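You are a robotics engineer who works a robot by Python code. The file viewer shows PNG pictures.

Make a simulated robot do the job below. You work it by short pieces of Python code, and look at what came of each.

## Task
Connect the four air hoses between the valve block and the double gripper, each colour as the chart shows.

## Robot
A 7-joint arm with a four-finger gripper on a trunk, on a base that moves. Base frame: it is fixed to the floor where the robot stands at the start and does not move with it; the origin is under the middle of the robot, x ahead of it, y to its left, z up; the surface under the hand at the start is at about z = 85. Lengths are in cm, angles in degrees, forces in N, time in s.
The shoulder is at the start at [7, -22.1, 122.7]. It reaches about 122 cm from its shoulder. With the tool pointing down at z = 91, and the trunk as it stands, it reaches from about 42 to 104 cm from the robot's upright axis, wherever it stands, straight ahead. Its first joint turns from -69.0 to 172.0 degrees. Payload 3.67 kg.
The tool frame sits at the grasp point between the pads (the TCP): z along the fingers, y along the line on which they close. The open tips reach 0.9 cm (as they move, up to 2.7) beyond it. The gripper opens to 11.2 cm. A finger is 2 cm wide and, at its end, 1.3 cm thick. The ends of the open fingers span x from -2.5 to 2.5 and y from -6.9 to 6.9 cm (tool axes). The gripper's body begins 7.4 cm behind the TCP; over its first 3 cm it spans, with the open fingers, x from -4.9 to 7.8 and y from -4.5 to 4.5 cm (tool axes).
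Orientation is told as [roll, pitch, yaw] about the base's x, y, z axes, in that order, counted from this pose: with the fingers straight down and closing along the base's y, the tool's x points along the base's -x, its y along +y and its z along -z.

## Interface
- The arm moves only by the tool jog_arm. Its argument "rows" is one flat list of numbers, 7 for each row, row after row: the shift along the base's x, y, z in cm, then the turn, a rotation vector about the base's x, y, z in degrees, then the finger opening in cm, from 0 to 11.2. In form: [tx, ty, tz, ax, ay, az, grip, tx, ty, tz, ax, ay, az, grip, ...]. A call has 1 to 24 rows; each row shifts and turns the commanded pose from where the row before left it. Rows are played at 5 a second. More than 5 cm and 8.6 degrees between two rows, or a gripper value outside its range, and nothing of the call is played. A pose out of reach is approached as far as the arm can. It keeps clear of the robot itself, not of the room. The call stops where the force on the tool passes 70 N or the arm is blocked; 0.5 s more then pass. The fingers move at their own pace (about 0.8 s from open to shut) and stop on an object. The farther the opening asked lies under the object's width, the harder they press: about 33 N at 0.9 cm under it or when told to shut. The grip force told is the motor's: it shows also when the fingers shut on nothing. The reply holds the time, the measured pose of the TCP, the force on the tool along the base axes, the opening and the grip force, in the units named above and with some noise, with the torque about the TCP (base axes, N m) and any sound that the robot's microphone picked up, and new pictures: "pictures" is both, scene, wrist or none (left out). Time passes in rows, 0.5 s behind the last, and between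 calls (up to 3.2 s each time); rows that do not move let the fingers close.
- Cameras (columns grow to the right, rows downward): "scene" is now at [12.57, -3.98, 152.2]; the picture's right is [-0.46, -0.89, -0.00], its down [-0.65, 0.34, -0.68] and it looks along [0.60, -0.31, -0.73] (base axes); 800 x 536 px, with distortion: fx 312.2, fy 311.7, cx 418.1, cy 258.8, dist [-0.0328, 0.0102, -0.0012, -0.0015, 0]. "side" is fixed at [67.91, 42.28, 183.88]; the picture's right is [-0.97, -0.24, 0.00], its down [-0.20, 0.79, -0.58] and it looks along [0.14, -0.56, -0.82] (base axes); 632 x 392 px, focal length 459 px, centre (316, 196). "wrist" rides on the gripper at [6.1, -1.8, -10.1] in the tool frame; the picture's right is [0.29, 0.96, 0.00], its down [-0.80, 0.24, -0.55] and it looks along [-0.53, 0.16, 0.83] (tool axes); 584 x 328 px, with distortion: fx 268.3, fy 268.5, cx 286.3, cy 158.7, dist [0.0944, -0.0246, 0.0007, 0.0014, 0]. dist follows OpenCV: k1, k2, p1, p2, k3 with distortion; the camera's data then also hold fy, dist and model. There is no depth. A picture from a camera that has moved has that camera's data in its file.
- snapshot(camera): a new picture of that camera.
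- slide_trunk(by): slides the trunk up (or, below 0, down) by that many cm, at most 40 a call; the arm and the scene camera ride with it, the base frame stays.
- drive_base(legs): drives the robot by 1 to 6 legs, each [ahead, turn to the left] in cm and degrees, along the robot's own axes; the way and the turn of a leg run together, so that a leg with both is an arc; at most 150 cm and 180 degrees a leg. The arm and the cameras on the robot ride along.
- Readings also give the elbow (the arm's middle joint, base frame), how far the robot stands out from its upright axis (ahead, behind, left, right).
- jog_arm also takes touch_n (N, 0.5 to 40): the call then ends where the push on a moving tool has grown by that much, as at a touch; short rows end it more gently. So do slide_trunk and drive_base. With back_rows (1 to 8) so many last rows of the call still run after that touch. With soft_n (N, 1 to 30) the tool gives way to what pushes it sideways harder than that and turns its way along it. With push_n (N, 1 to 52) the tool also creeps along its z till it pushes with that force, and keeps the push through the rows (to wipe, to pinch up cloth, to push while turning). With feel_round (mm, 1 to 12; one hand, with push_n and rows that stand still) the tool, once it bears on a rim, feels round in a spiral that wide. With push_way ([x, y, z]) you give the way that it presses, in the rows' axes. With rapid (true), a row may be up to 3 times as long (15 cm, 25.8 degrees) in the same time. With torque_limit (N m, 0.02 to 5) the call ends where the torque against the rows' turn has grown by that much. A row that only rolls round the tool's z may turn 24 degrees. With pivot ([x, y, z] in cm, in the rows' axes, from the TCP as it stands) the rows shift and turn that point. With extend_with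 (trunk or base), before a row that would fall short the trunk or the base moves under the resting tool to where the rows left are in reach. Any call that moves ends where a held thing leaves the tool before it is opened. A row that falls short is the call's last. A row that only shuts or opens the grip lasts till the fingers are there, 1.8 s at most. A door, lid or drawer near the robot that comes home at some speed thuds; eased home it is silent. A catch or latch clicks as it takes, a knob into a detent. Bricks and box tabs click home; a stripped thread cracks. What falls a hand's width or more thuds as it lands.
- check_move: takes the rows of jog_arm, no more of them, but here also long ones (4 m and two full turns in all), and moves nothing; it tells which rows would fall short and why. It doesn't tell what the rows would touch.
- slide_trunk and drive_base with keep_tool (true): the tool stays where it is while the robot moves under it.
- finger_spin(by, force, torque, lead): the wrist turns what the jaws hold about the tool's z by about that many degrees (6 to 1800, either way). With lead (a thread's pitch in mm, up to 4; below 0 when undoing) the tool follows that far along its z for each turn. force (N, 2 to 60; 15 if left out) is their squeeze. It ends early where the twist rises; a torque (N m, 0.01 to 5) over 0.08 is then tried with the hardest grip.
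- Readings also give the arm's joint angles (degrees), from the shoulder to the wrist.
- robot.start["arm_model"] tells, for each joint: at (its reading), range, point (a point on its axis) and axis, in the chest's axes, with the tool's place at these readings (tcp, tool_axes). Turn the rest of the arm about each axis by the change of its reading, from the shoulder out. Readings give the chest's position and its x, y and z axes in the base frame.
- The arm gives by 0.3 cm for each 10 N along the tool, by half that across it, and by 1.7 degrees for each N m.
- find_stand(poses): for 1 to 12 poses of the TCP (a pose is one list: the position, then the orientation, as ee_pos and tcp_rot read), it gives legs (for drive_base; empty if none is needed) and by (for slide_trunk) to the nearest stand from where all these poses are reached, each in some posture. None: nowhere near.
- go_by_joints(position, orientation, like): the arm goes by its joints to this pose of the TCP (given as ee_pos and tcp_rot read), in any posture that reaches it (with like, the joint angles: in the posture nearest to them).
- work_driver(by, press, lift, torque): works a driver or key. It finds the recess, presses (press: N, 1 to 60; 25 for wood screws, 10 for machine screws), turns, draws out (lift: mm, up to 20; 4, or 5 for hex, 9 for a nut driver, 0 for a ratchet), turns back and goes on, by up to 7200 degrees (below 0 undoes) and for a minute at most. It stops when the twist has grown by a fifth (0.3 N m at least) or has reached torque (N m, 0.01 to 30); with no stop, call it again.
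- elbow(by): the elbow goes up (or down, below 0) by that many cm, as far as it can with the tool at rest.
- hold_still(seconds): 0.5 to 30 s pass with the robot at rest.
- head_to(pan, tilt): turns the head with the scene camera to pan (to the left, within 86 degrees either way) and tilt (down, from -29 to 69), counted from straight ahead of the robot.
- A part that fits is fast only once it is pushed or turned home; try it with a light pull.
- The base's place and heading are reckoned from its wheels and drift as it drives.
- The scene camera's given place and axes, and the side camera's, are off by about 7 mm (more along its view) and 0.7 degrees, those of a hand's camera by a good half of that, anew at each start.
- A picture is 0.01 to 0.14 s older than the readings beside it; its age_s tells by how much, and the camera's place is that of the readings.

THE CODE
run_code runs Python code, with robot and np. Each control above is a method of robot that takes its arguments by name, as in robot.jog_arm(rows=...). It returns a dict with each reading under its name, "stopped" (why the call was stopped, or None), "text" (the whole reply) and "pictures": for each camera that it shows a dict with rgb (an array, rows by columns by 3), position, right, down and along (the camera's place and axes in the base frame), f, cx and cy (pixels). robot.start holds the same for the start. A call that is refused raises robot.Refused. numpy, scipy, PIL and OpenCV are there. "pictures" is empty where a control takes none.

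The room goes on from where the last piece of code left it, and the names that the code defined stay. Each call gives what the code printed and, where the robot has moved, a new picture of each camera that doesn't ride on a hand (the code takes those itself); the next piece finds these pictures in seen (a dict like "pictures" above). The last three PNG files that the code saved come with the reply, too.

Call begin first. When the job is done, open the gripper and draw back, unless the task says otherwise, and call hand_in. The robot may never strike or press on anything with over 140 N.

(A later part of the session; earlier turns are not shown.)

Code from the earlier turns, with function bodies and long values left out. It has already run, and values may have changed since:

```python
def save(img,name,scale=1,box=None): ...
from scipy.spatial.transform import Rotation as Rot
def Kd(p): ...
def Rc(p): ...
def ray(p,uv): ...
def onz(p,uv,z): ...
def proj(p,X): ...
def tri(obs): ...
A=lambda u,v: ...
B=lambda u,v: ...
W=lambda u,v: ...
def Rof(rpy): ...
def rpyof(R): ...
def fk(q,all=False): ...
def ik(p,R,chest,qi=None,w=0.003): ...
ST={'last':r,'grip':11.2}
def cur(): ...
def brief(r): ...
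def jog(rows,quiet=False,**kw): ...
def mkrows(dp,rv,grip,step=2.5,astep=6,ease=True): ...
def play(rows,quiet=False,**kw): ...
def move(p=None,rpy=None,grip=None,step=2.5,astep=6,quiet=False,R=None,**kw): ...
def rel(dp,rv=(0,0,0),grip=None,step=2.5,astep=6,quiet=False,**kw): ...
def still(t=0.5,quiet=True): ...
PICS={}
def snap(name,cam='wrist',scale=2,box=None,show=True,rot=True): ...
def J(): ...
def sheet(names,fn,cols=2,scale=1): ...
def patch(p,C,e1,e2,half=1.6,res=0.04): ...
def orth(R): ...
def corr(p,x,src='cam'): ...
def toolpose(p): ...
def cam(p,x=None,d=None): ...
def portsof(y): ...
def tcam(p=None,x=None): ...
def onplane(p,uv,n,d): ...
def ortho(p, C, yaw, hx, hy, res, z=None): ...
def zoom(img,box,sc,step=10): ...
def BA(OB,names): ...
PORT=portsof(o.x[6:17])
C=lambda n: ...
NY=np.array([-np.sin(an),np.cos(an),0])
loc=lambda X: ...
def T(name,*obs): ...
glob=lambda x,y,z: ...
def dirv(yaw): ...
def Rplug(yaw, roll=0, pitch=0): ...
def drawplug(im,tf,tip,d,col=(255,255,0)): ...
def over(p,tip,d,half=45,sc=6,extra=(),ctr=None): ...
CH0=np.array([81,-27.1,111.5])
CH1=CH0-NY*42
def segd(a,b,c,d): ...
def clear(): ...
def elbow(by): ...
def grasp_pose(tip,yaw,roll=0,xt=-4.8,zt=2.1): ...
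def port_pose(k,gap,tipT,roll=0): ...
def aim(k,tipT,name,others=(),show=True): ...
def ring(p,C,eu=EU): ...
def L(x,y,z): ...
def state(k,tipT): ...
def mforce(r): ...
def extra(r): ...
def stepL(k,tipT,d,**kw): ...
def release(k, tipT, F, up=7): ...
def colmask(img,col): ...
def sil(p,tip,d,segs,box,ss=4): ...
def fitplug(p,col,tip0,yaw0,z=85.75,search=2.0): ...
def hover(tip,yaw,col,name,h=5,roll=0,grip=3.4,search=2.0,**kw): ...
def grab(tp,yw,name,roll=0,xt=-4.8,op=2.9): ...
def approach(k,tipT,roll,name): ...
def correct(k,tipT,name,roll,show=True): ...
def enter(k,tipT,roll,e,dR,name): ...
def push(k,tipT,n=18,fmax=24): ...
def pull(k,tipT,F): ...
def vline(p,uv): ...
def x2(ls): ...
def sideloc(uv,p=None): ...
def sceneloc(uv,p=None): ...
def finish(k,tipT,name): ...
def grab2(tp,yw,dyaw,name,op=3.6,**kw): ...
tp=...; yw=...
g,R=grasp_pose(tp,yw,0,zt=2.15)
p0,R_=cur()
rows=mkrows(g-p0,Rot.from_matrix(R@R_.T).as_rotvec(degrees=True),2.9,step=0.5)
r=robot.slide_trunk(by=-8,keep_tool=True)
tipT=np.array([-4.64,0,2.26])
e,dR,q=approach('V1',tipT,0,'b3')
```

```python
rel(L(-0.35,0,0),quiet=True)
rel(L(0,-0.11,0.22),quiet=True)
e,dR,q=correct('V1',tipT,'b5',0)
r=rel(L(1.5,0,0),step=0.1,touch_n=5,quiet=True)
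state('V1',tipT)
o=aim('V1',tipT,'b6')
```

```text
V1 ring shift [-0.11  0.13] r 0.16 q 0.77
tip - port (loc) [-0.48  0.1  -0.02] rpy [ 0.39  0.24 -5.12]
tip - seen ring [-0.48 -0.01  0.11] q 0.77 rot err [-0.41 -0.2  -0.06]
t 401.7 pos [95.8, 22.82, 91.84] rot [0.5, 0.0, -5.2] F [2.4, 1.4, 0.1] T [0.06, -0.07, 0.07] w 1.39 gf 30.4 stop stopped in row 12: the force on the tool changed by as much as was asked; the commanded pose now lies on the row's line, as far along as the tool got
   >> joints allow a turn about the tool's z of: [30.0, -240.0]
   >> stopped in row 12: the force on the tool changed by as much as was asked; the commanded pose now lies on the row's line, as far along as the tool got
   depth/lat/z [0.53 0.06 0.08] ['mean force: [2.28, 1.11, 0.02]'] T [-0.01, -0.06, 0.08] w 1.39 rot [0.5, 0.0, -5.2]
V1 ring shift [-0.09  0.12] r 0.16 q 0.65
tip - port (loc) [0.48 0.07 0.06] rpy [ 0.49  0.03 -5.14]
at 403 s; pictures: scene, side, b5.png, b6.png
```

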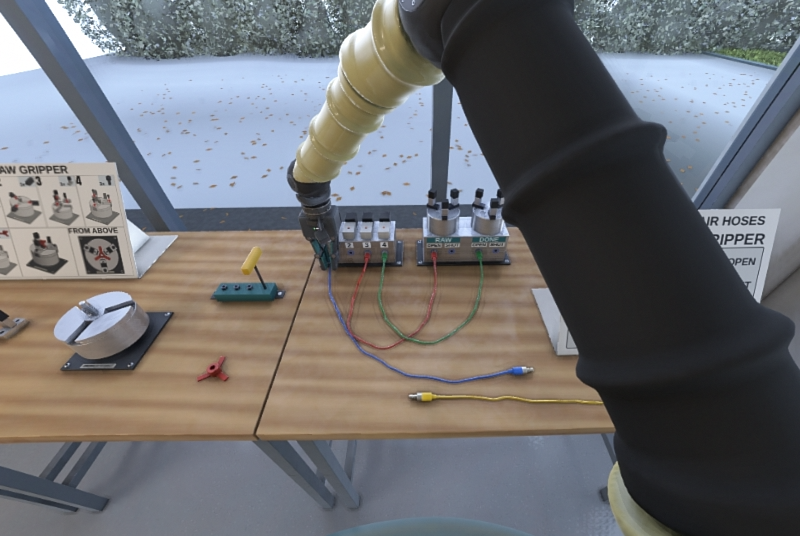

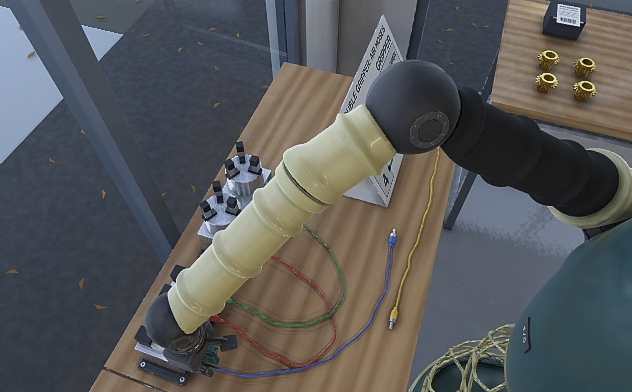

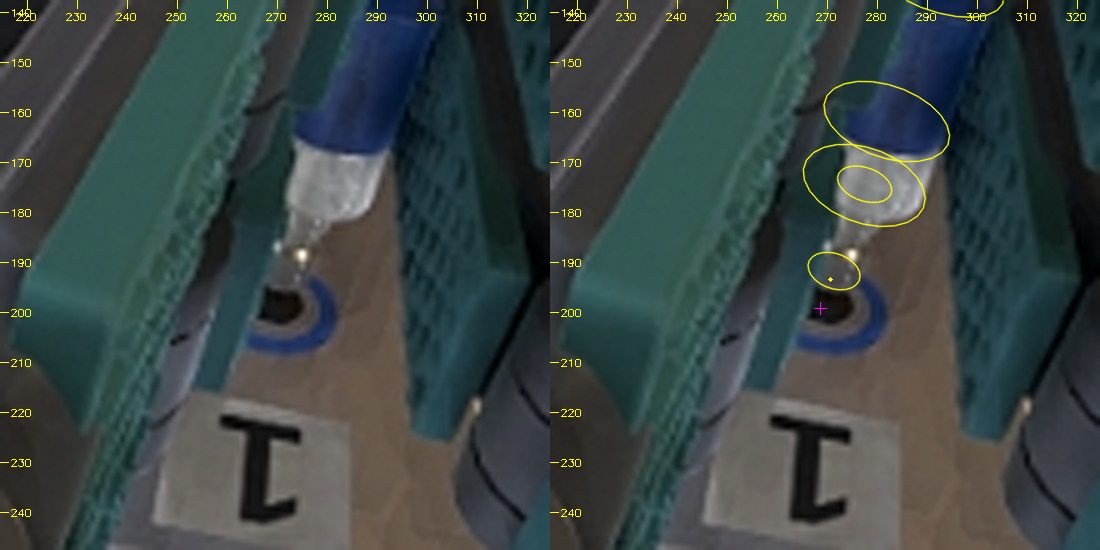

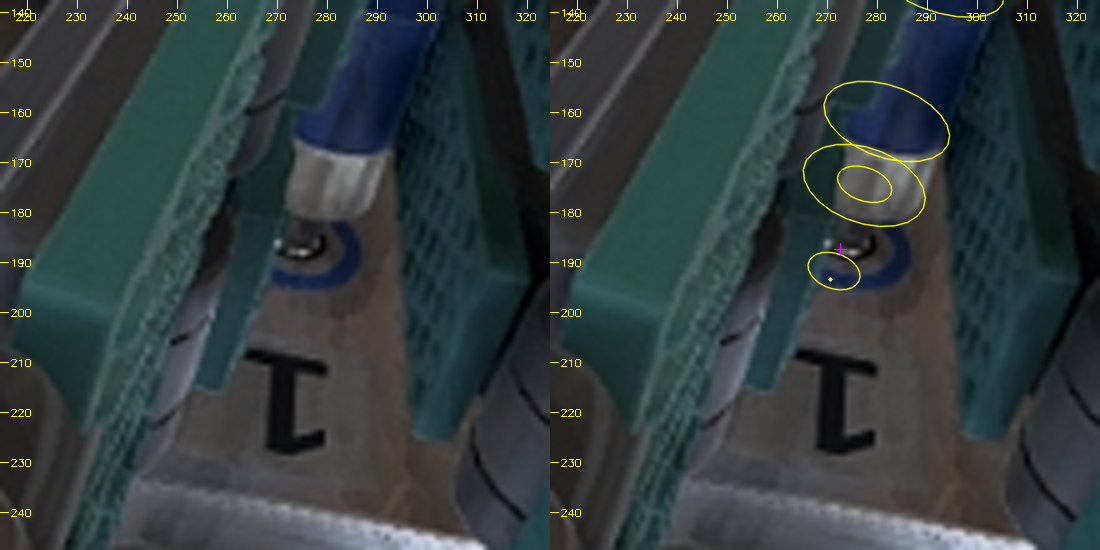

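```python
done=finish('V1',tipT,'b7')
if done:
    move([82,10,104],[0,0,-30],quiet=True);clear()
    print(onz(seen['side'],(393,229),85.75),onz(seen['side'],(391,248),85.75))
    for ch in ([18,7.2,115],[12,7.2,115],[11,7.2,112]):
        for pp in ([63.7,-11.7,87.9,0,0,-95],[59.9,.7,87.9,0,0,85],[60,-10,87.9,0,0,-95],[92.5,-20.3,91.6,12,0,-5],[96,18,91.6,0,0,-5]):
            qq,ee=ik(np.array(pp[:3]),Rof(pp[3:]),np.array(ch),ST['last']['joint angles']);a_,b_,pts=fk(qq,True);print(ch,pp,qq.round(0),round(ee,2),'%.1f'%segd(pts[3]+ch,pts[5]+ch,CH0,CH1))
```

```text
tip [0.53 0.06 0.07] F [ 2.61  1.39 -0.23] T [0.0, -0.1, 0.06] rot [0.5, 0.0, -5.2] w 1.39 []
tip [0.52 0.07 0.07] F [-0.3   0.62  0.89] T [0.0, -0.04, 0.02] rot [0.4, 0.1, -5.2] w 1.39 []
tip [0.54 0.09 0.08] F [-3.54 -1.56  1.02] T [-0.02, 0.08, -0.11] rot [0.4, 0.1, -5.3] w 1.39 []
tip [0.65 0.27 0.09] F [-3.98 -0.52  0.93] T [-0.03, 0.04, 0.0] rot [0.4, 0.3, -5.2] w 1.39 []
tip [0.75 0.12 0.14] F [-6.24 -0.09  0.91] T [0.01, 0.12, -0.02] rot [0.5, 0.3, -5.1] w 1.39 []
tip [0.8  0.1  0.13] F [-8.85 -0.6   0.66] T [-0.01, 0.17, -0.06] rot [0.2, 0.3, -5.3] w 1.39 []
tip [ 0.82 -0.08  0.08] F [-10.32   0.87   1.3 ] T [0.09, 0.16, 0.07] rot [0.4, 0.4, -5.1] w 1.39 []
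tip [0.94 0.1  0.03] F [-12.78   0.16   1.65] T [0.01, 0.24, -0.03] rot [0.3, 0.5, -5.3] w 1.39 []
tip [0.98 0.19 0.06] F [-15.39  -0.89   2.44] T [-0.02, 0.27, -0.06] rot [0.2, 0.6, -5.4] w 1.39 []
tip [1.   0.2  0.06] F [-16.38  -1.37   2.03] T [-0.04, 0.27, -0.06] rot [0.2, 0.7, -5.3] w 1.39 []
tip [ 1.39  0.1  -0.01] F [-13.57   1.6    2.02] T [0.0, 0.24, 0.08] rot [0.3, 0.6, -5.2] w 1.39 ['heard: snap']
tip [ 1.39  0.12 -0.01] F [-16.4    1.25   2.47] T [0.04, 0.3, 0.07] rot [0.4, 0.7, -5.0] w 1.39 []
snapped True
tip [ 1.38  0.11 -0.01] F [-1.05  3.44 -1.98] T [0.1, 0.12, 0.09] rot [0.5, 0.4, -5.0] w 1.39 []
tip [ 1.39  0.09 -0.  ] F [ 4.63  3.62 -2.75] T [0.11, 0.06, 0.12] rot [0.5, 0.0, -5.1] w 1.39 []
tip [1.47 0.14 0.03] F [ 9.24  1.76 -2.53] T [0.04, -0.07, 0.07] rot [0.5, -0.3, -5.3] w 1.39 []
V1 ring shift [-0.37  0.35] r 0.30 q 0.22
tip - port (loc) [1.42 0.03 0.07] rpy [ 0.51 -0.34 -5.23]
tip [1.4  0.04 0.07] F [-9.04 -0.6  -0.93] T [0.03, 0.26, 0.03] rot [0.3, 0.6, -5.2] w 1.39 []
tip [1.4  0.03 0.07] F [-2.84  0.69 -0.76] T [0.05, 0.1, 0.02] rot [0.3, 0.2, -5.2] w 1.39 []
t 422.8 pos [94.51, 23.02, 98.88] rot [0.2, -0.2, -5.2] F [-0.2, -0.2, -0.1] T [0.01, 0.03, 0.02] w 2.72 gf 0.1 stop None
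   >> joints allow a turn about the tool's z of: [30.0, -250.0]
released
elbow [ 51.86  -8.24 158.99] q [152.5, -5.5, 25.2, 110.6, -10.2, -42.6, 62.3] forearm axis to chart top 39.6, hand axis 37.0
[ 63.87 -20.11  85.75] [ 63.53 -14.65  85.75]
[18, 7.2, 115] [63.7, -11.7, 87.9, 0, 0, -95] [149.  -4.   3. 143.  14.  -6.  86.] 0.0 23.2
[18, 7.2, 115] [59.9, 0.7, 87.9, 0, 0, 85] [146.  -0.  26. 143. -71. -15.   7.] 0.0 34.0
[18, 7.2, 115] [60, -10, 87.9, 0, 0, -95] [149.  -6.   6. 144.  18.  -7.  86.] 1.89 25.6
[18, 7.2, 115] [92.5, -20.3, 91.6, 12, 0, -5] [136.  28.  14. 103. -30. -39.  20.] 0.0 9.1
[18, 7.2, 115] [96, 18, 91.6, 0, 0, -5] [129. -10.  26.  86. -19. -46.  43.] 0.0 38.2
[12, 7.2, 115] [63.7, -11.7, 87.9, 0, 0, -95] [147.  -5.   2. 135.  13. -12.  87.] 0.0 23.2
[12, 7.2, 115] [59.9, 0.7, 87.9, 0, 0, 85] [141.   6.  27. 136. -66. -23.  -3.] 0.0 33.5
[12, 7.2, 115] [60, -10, 87.9, 0, 0, -95] [148.  -6.   5. 140.  14.  -8.  88.] 0.0 27.1
[12, 7.2, 115] [92.5, -20.3, 91.6, 12, 0, -5] [131.  27.  17.  94. -27. -43.  17.] 0.0 8.5
[12, 7.2, 115] [96, 18, 91.6, 0, 0, -5] [124. -11.  25.  75. -19. -51.  40.] 0.0 37.3
[11, 7.2, 112] [63.7, -11.7, 87.9, 0, 0, -95] [150.  -5.   2. 134.  12. -16.  87.] 0.0 23.2
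[11, 7.2, 112] [59.9, 0.7, 87.9, 0, 0, 85] [143.  11.  30. 136. -62. -29.  -7.] 0.0 33.1
[11, 7.2, 112] [60, -10, 87.9, 0, 0, -95] [152.  -6.   4. 139.  14. -13.  88.] 0.0 27.1
[11, 7.2, 112] [92.5, -20.3, 91.6, 12, 0, -5] [133.  26.  18.  92. -26. -47.  17.] 0.0 8.1
[11, 7.2, 112] [96, 18, 91.6, 0, 0, -5] [125. -10.  25.  73. -18. -54.  39.] 0.0 36.7
at 425 s; pictures: scene, side, b7.png
```

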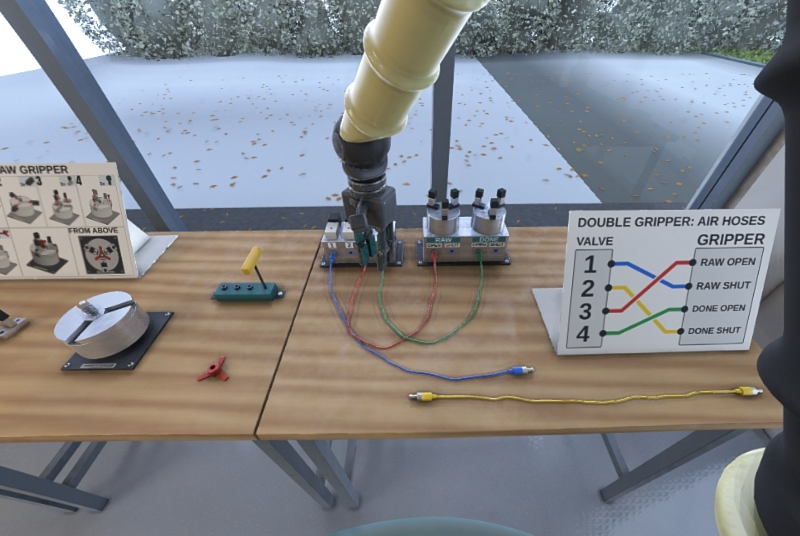

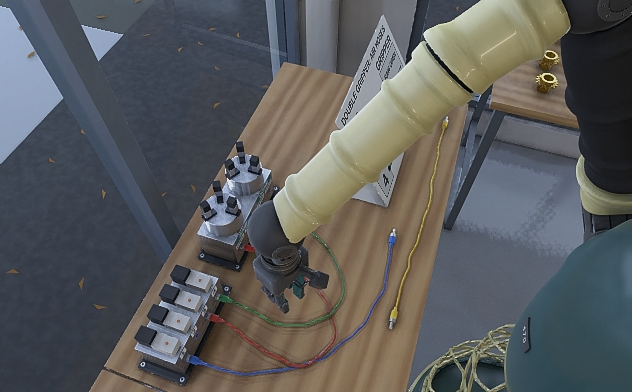

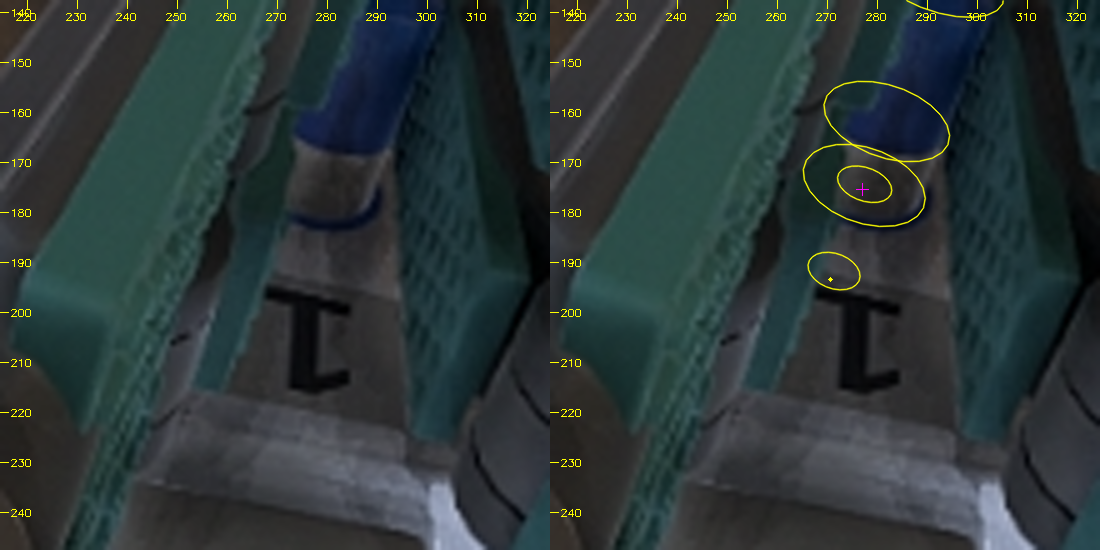

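```python
r=robot.drive_base(legs=[[-7,0]]);ST['last']=r;brief(r);print(r['robot x, y, heading'])
r=robot.slide_trunk(by=-2.5);ST['last']=r
views=[('d1',[86,14,98],[0,-5,-12]),('d2',[88,-12,98],[0,-5,-12]),('d3',[91,-14,97],[0,3,-25]),('d4',[84,0,102],[0,-5,-20])]
OB2=[]
for n,p,o in views:
    move(p,o,grip=11.2,quiet=True); c=cam(snap(n,show=False));clear()
    for k in ['V2','RS','DS']:
        uv=proj(c,PORT[k])[0]
        if 10<uv[0]<574 and 10<uv[1]<318:
            X,x,q,im=ring(c,PORT[k]);print(n,k,x[:2],round(q,2))
            if q>0.85: OB2.append((n,k,proj(c,X)[0]))
sheet([v[0] for v in views],'a.png')
```

```text
t 426.4 pos [74.8, 9.93, 104.02] rot [-0.2, 0.0, -29.7] F [0.7, 0.5, 0.4] T [-0.02, -0.01, 0.03] w 2.72 gf 0.0 stop None
[10.65, 7.23, -0.0]
elbow [ 52.3   -6.01 150.49] q [141.3, -8.3, 25.4, 95.4, -18.1, -43.5, 49.5] forearm axis to chart top 40.1, hand axis 41.5
d1 V2 [-0.06  0.06] 0.96
d1 RS [-0.2   1.28] 0.29
elbow [ 51.71 -23.38 151.38] q [143.2, 10.0, 12.7, 101.9, -26.5, -41.1, 35.5] forearm axis to chart top 18.2, hand axis 16.3
d2 RS [-0.02 -0.06] 0.96
d2 DS [-0.08 -0.06] 0.95
elbow [ 54.75 -24.58 148.16] q [138.1, 11.6, 12.8, 92.7, -19.9, -51.8, 40.5] forearm axis to chart top 17.4, hand axis 16.7
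d3 RS [-0.07 -0.1 ] 0.95
d3 DS [-0.12 -0.08] 0.95
elbow [ 48.17 -14.28 154.63] q [148.4, 0.5, 18.3, 104.4, -19.5, -42.9, 49.2] forearm axis to chart top 30.6, hand axis 27.5
d4 V2 [0. 0.] 0
d4 RS [-0.21 -0.13] 0.96
d4 DS [ 2.11 -1.51] 0.96
at 437 s; pictures: scene, side, a.png
```

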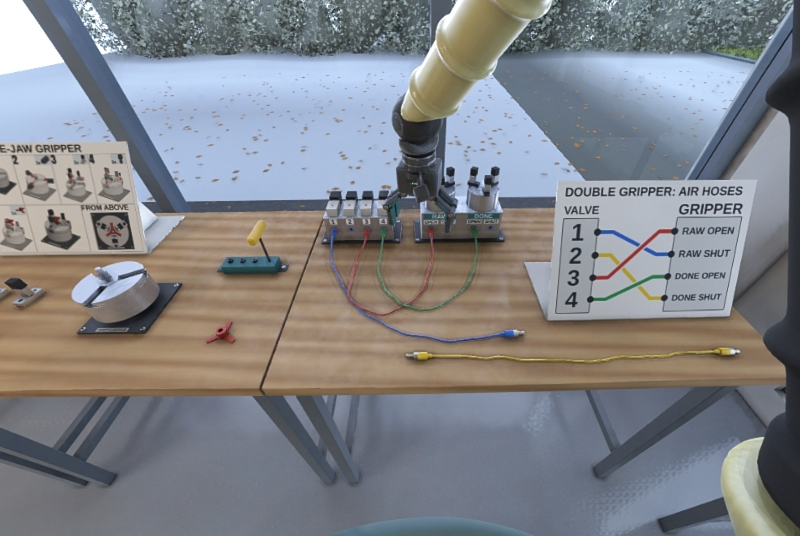

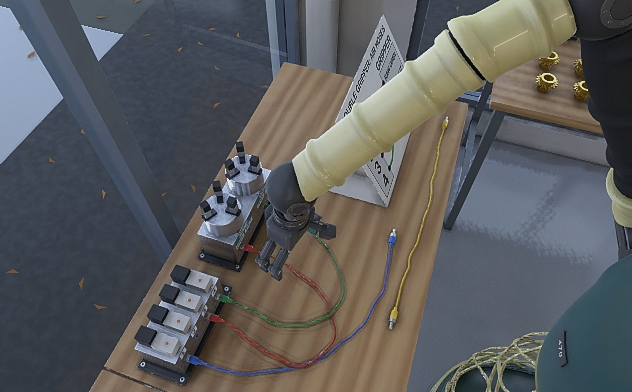

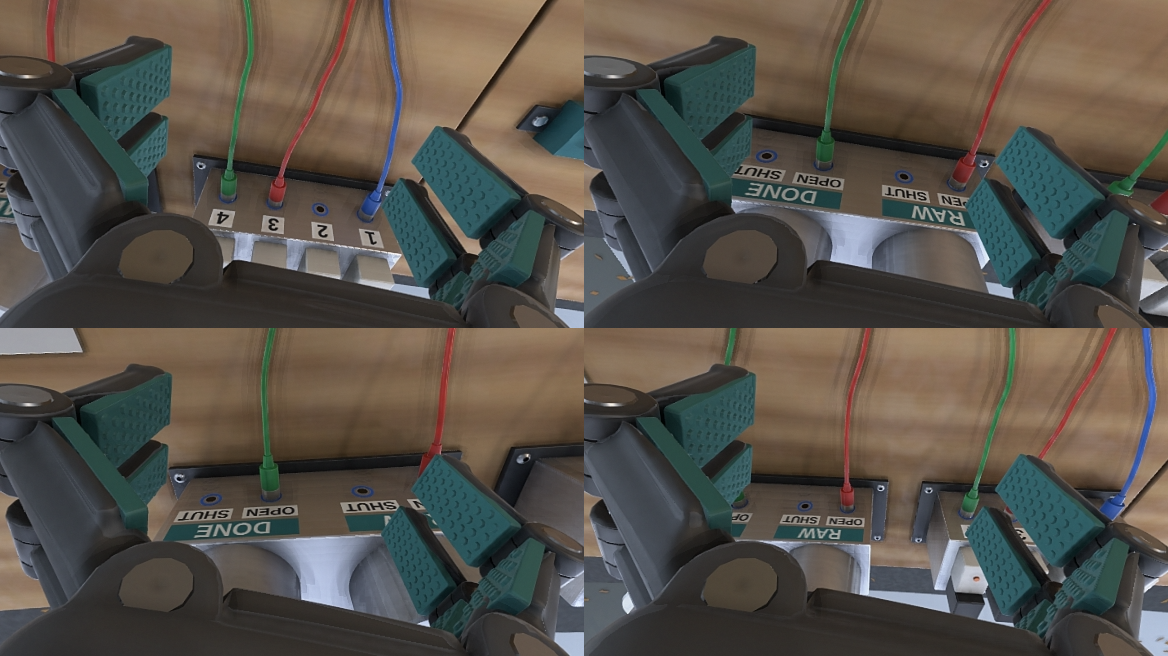

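```python
for k in PORT: PORT[k]=PORT[k]+NY*0.07
move([72,-8,101],[0,0,-70],grip=3.4,quiet=True);clear()
tp,yw=hover([63.6,-19.6],-87,'blue','b8',grip=3.4)
```

```text
elbow [ 41.09 -12.33 159.47] q [157.9, -2.5, 7.0, 121.5, -1.0, -36.4, 78.2] forearm axis to chart top 23.9, hand axis 21.1
elbow [ 42.25 -14.11 158.48] q [156.3, -1.1, -0.3, 135.0, 3.3, -21.2, 84.2] forearm axis to chart top 21.9, hand axis 21.6
fit [ 63.17 -20.01  85.75] yaw -91.6 cost -777
at 442 s; pictures: scene, side, b8.png, a.png
```

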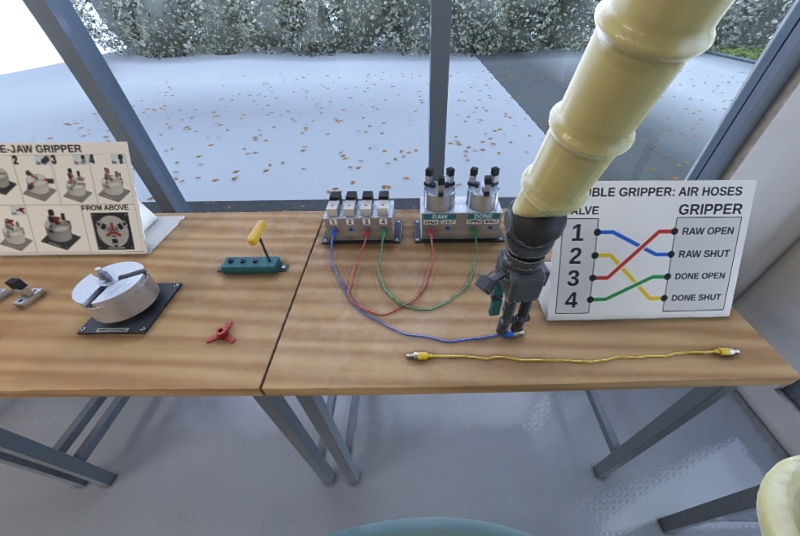

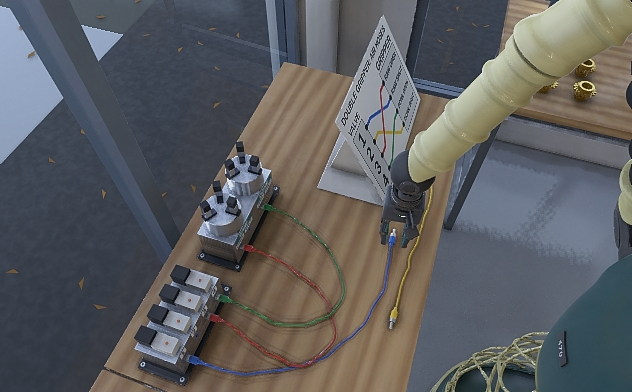

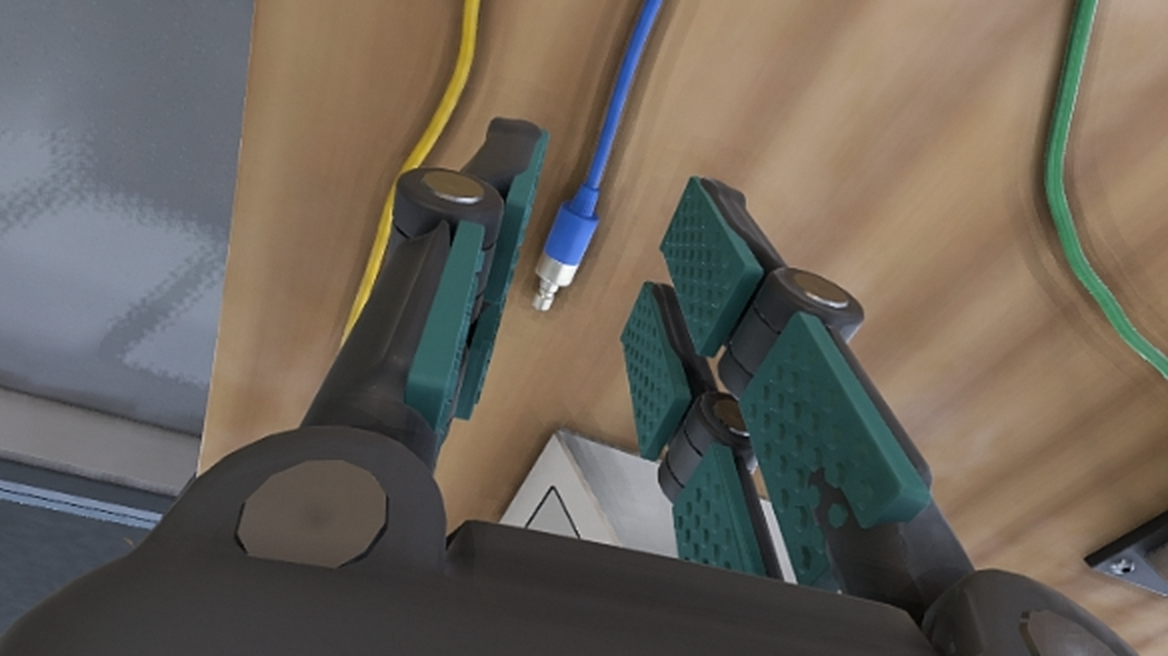

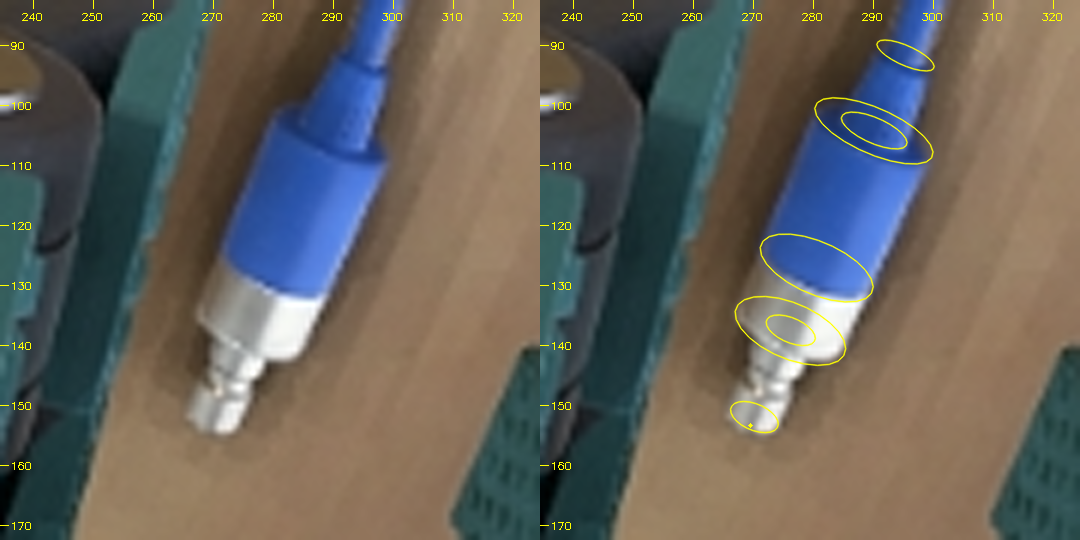

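```python
tipT=grab2(tp,yw,0,'b9',op=2.8,xt=-4.9)
```

```text
t 446.5 pos [63.2, -14.8, 87.92] rot [0.1, 0.1, -91.4] F [0.1, -0.1, -0.5] T [-0.03, -0.02, -0.01] w 2.84 gf 0.1 stop None
   >> joints allow a turn about the tool's z of: [90.0, -330.0]
t 448.5 pos [63.22, -14.73, 88.0] rot [0.0, 0.2, -91.4] F [0.7, 0.2, -0.6] T [-0.03, -0.02, 0.02] w 1.4 gf 32.2 stop None
   >> mean force: [-0.12, -0.42, -0.09]
   >> joints allow a turn about the tool's z of: [90.0, -330.0]
tip in tool by table fit [-5.25  0.07  2.21]
elbow [ 47.02 -13.56 155.48] q [149.9, -1.4, -0.5, 134.8, 6.1, -15.1, 85.8] forearm axis to chart top 21.7, hand axis 21.7
at 451 s; pictures: scene, side, a.png
```

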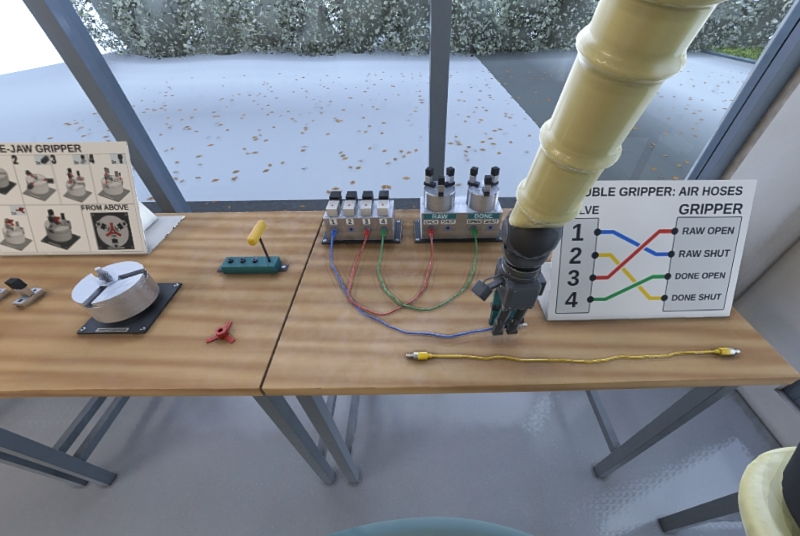

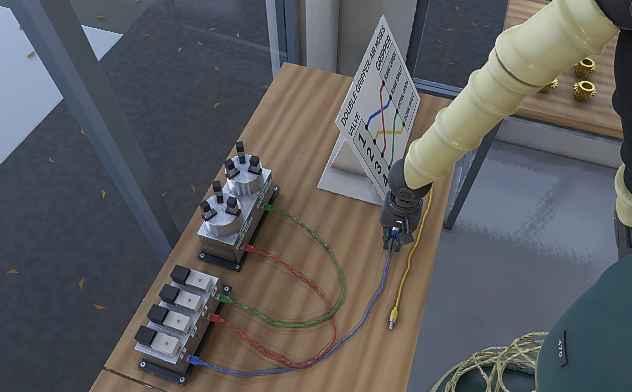

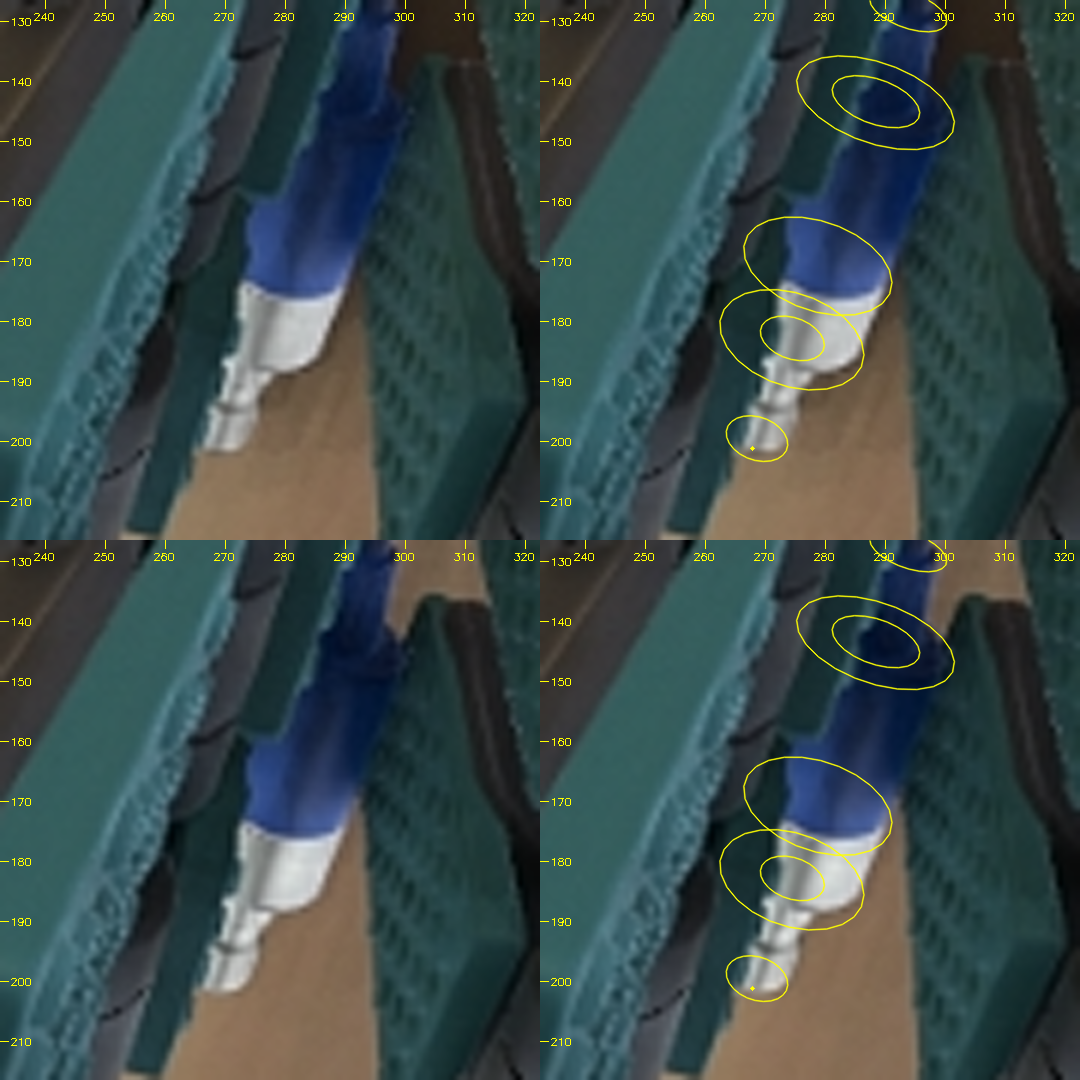

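```python
tipT=np.array([-5.09,0,2.22])
move(glob(-30,-13,96),[0,0,-65],step=1,astep=4,quiet=True)
move(glob(-17,-11.4,97),[6,0,-5],step=1,astep=4,quiet=True);clear()
e,dR,q=approach('RS',tipT,12,'b10')
save(PICS['b10']['rgb'],'a.png',2)
if q>0.7 and np.hypot(e[1],e[2])<0.5:
    o=enter('RS',tipT,12,e,dR,'b11')
```

```text
elbow [ 49.53 -27.62 152.11] q [145.4, 15.5, 18.3, 111.4, -27.1, -39.7, 33.5] forearm axis to chart top 18.9, hand axis 17.9
elbow [ 56.59 -31.09 143.43] q [132.5, 19.7, 21.9, 96.4, -26.0, -42.4, 25.8] forearm axis to chart top 12.8, hand axis 16.3
RS ring shift [ 0.05 -0.01] r 0.16 q 0.88
tip - port (loc) [-1.56 -0.16 -0.02] rpy [12.01  0.29 -4.9 ]
tip - seen ring [-1.56 -0.1  -0.03] q 0.88 rot err [-0.04 -0.28 -0.28]
RS ring shift [ 0.1  -0.04] r 0.16 q 0.78
tip - port (loc) [-0.68 -0.08  0.03] rpy [12.49  0.31 -5.38]
tip - seen ring [-0.68  0.01 -0.01] q 0.78 rot err [-0.52 -0.27  0.2 ]
t 467.1 pos [92.61, -9.23, 91.84] rot [12.5, 0.1, -5.2] F [1.9, 0.4, 1.2] T [0.02, -0.12, 0.05] w 1.4 gf 32.7 stop stopped in row 13: the force on the tool changed by as much as was asked; the commanded pose now lies on the row's line, as far along as the tool got
   >> joints allow a turn about the tool's z of: [200.0, -220.0]
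   >> stopped in row 13: the force on the tool changed by as much as was asked; the commanded pose now lies on the row's line, as far along as the tool got
   depth/lat/z [ 0.72 -0.01  0.12] ['mean force: [2.38, 1.05, 0.46]'] T [0.02, -0.05, 0.03] w 1.4 rot [12.5, 0.1, -5.2]
RS ring shift [ 0.07 -0.12] r 0.15 q 0.64
tip - port (loc) [0.63 0.01 0.05] rpy [12.48  0.16 -5.18]
at 468 s; pictures: scene, side, b10.png, a.png, b11.png
```

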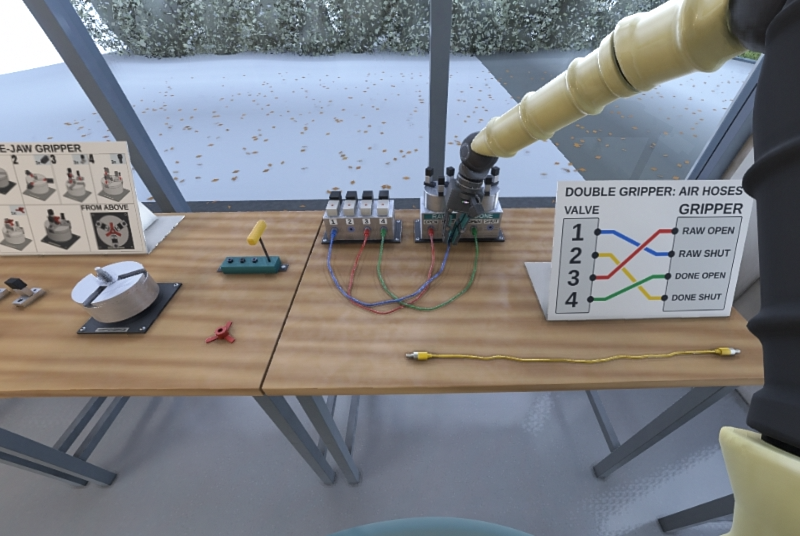

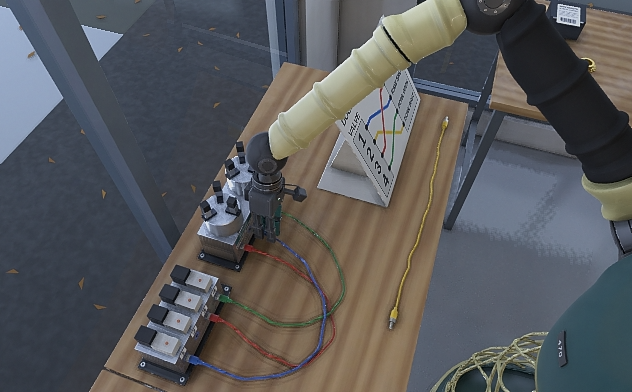

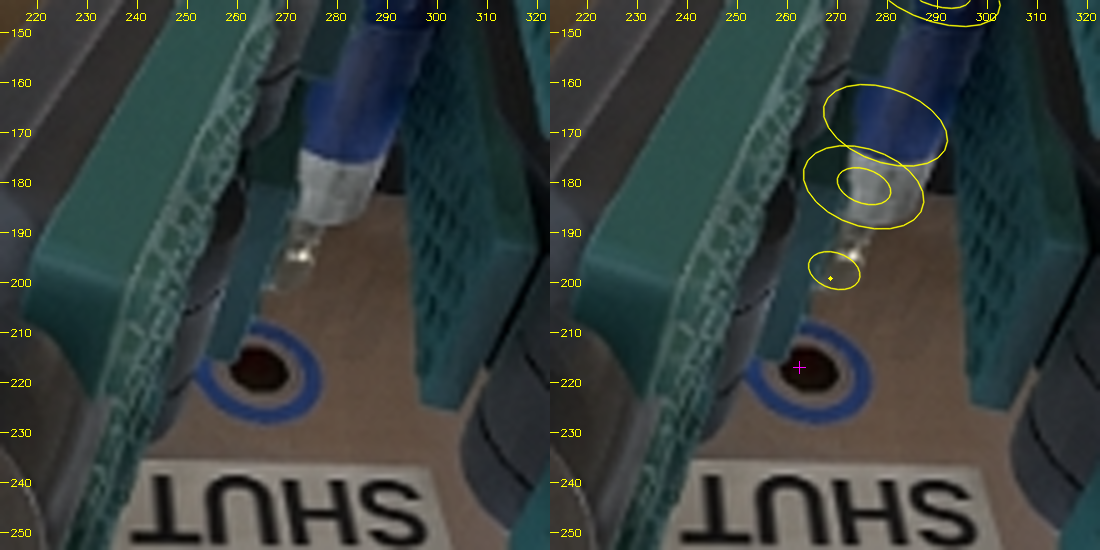

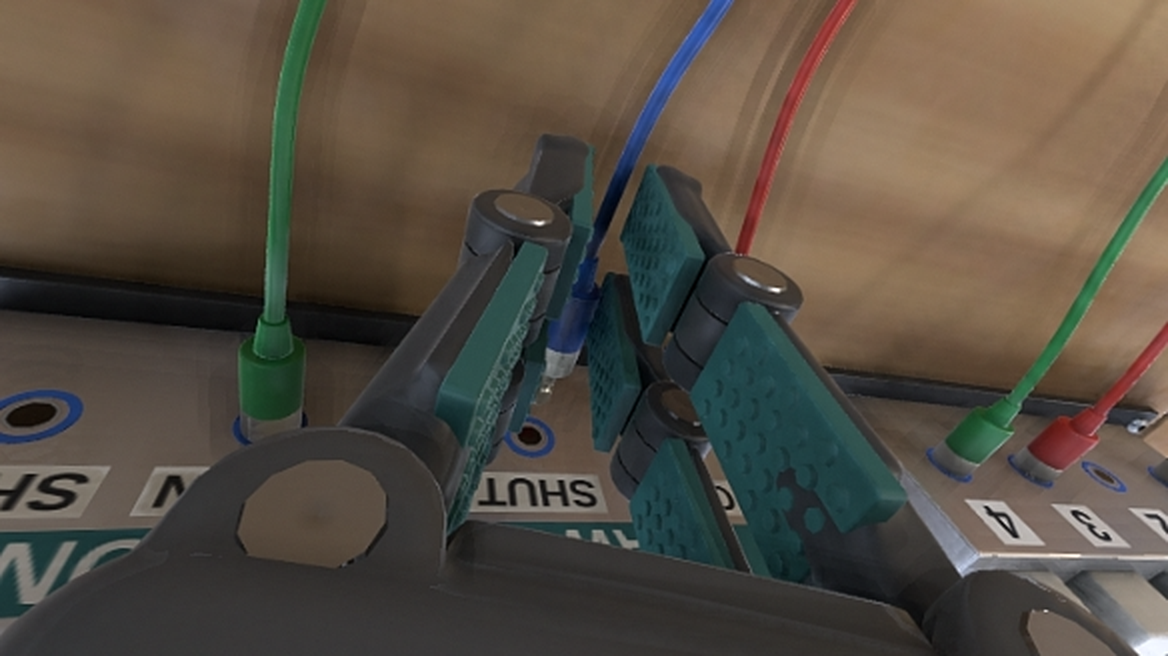

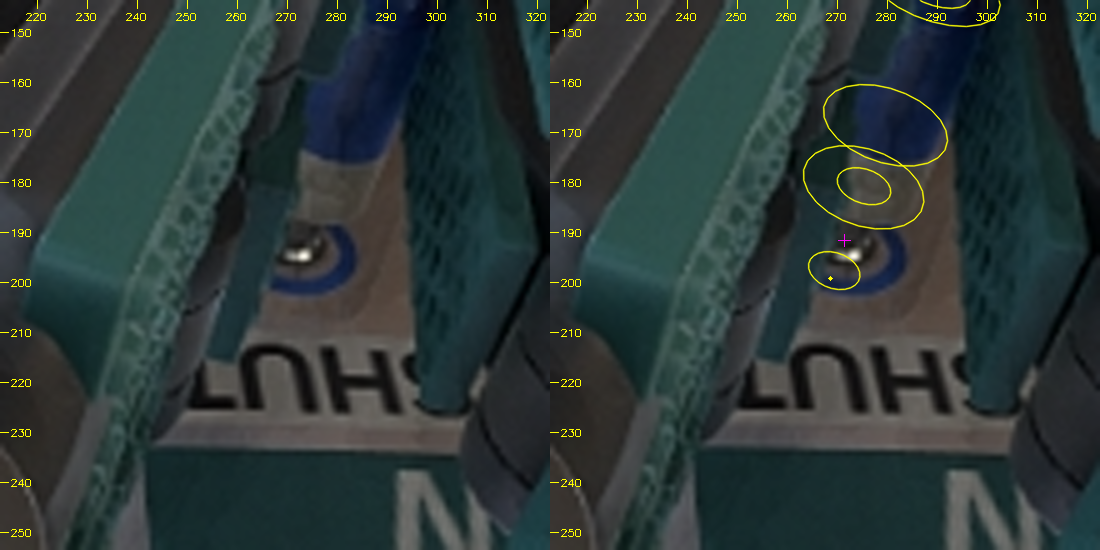

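```python
done=finish('RS',tipT,'b12');clear()
if done:
    move([84,-2,104],[0,0,10],quiet=True);clear()
    move([68,2,102],[0,0,85],grip=3.0,quiet=True);clear()
    tp,yw=hover([60.4,5.5],85,'yellow','y1',grip=3.0)
```

```text
tip [ 0.72 -0.01  0.12] F [2.06 1.1  0.36] T [0.05, -0.06, 0.02] rot [12.5, 0.1, -5.2] w 1.4 []
tip [ 0.73 -0.    0.13] F [-2.9   0.84  1.6 ] T [0.01, -0.02, 0.02] rot [12.5, 0.2, -5.1] w 1.4 []
tip [ 0.64 -0.03 -0.  ] F [-3.97  0.55  1.34] T [0.06, 0.01, 0.03] rot [12.4, 0.4, -5.4] w 1.4 []
tip [ 0.88  0.07 -0.04] F [-4.18 -1.48  1.09] T [-0.03, 0.03, -0.08] rot [12.4, 0.4, -5.5] w 1.4 []
tip [0.76 0.07 0.04] F [-5.52 -0.35  1.82] T [0.0, 0.1, -0.02] rot [12.5, 0.5, -5.4] w 1.4 []
tip [ 1.01 -0.01  0.03] F [-8.07 -0.31  0.91] T [0.03, 0.13, 0.02] rot [12.5, 0.6, -5.4] w 1.4 []
tip [1.01 0.14 0.14] F [-11.43  -0.11   2.86] T [0.02, 0.1, 0.06] rot [12.5, 0.7, -5.1] w 1.4 []
tip [1.05 0.11 0.14] F [-13.54  -0.47   1.67] T [0.04, 0.22, 0.04] rot [12.4, 0.9, -5.3] w 1.4 []
tip [ 1.18  0.06 -0.01] F [-14.63  -1.     2.84] T [0.05, 0.2, 0.04] rot [12.4, 0.8, -5.3] w 1.4 []
tip [ 1.4  -0.04  0.08] F [-11.59  -0.25   1.22] T [0.02, 0.23, 0.02] rot [12.4, 0.8, -5.4] w 1.4 []
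tip [1.59 0.11 0.  ] F [-12.48  -0.27   0.97] T [0.0, 0.23, 0.04] rot [12.4, 0.8, -5.4] w 1.4 ['heard: snap']
tip [ 1.58  0.12 -0.02] F [-18.38   0.67   0.75] T [0.02, 0.32, 0.13] rot [12.5, 1.2, -5.1] w 1.4 []
snapped True
tip [1.58 0.02 0.02] F [ 1.74  1.01 -0.99] T [0.02, 0.02, 0.05] rot [12.5, 0.3, -5.3] w 1.4 []
tip [1.57 0.03 0.04] F [ 7.83  3.51 -0.78] T [0.06, -0.15, 0.16] rot [12.4, -0.4, -5.0] w 1.4 []
RS ring shift [0.   0.02] r 0.15 q 0.00
tip - port (loc) [ 1.52 -0.01  0.  ] rpy [12.38 -0.35 -4.97]
tip [1.57 0.03 0.03] F [-10.24   0.96   0.2 ] T [0.05, 0.27, 0.08] rot [12.2, 0.6, -5.0] w 1.4 []
tip [1.58 0.02 0.03] F [-1.79  1.02  1.56] T [0.01, -0.05, 0.0] rot [12.0, -0.1, -5.1] w 1.4 []
t 487.4 pos [90.96, -10.58, 98.65] rot [12.1, -0.1, -5.1] F [1.0, -1.0, 0.2] T [-0.01, 0.03, 0.0] w 2.68 gf 0.1 stop None
   >> joints allow a turn about the tool's z of: [190.0, -220.0]
released
elbow [ 53.63 -32.45 145.86] q [137.3, 21.2, 22.3, 94.9, -24.7, -48.4, 24.9] forearm axis to chart top 16.2, hand axis 16.6
elbow [ 49.91 -23.3  152.73] q [145.3, 10.9, 25.4, 101.8, -28.9, -53.1, 24.7] forearm axis to chart top 28.8, hand axis 25.3
elbow [ 47.87 -31.74 151.98] q [146.0, 21.8, 40.6, 123.2, -48.9, -52.2, -21.5] forearm axis to chart top 33.5, hand axis 32.0
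elbow [ 49.21 -28.32 152.21] q [145.0, 17.0, 34.5, 135.2, -59.2, -37.6, -9.4] forearm axis to chart top 33.8, hand axis 34.9
fit [60.45  5.34 85.75] yaw 83.4 cost -816
at 494 s; pictures: scene, side, b12.png, y1.png, a.png
```

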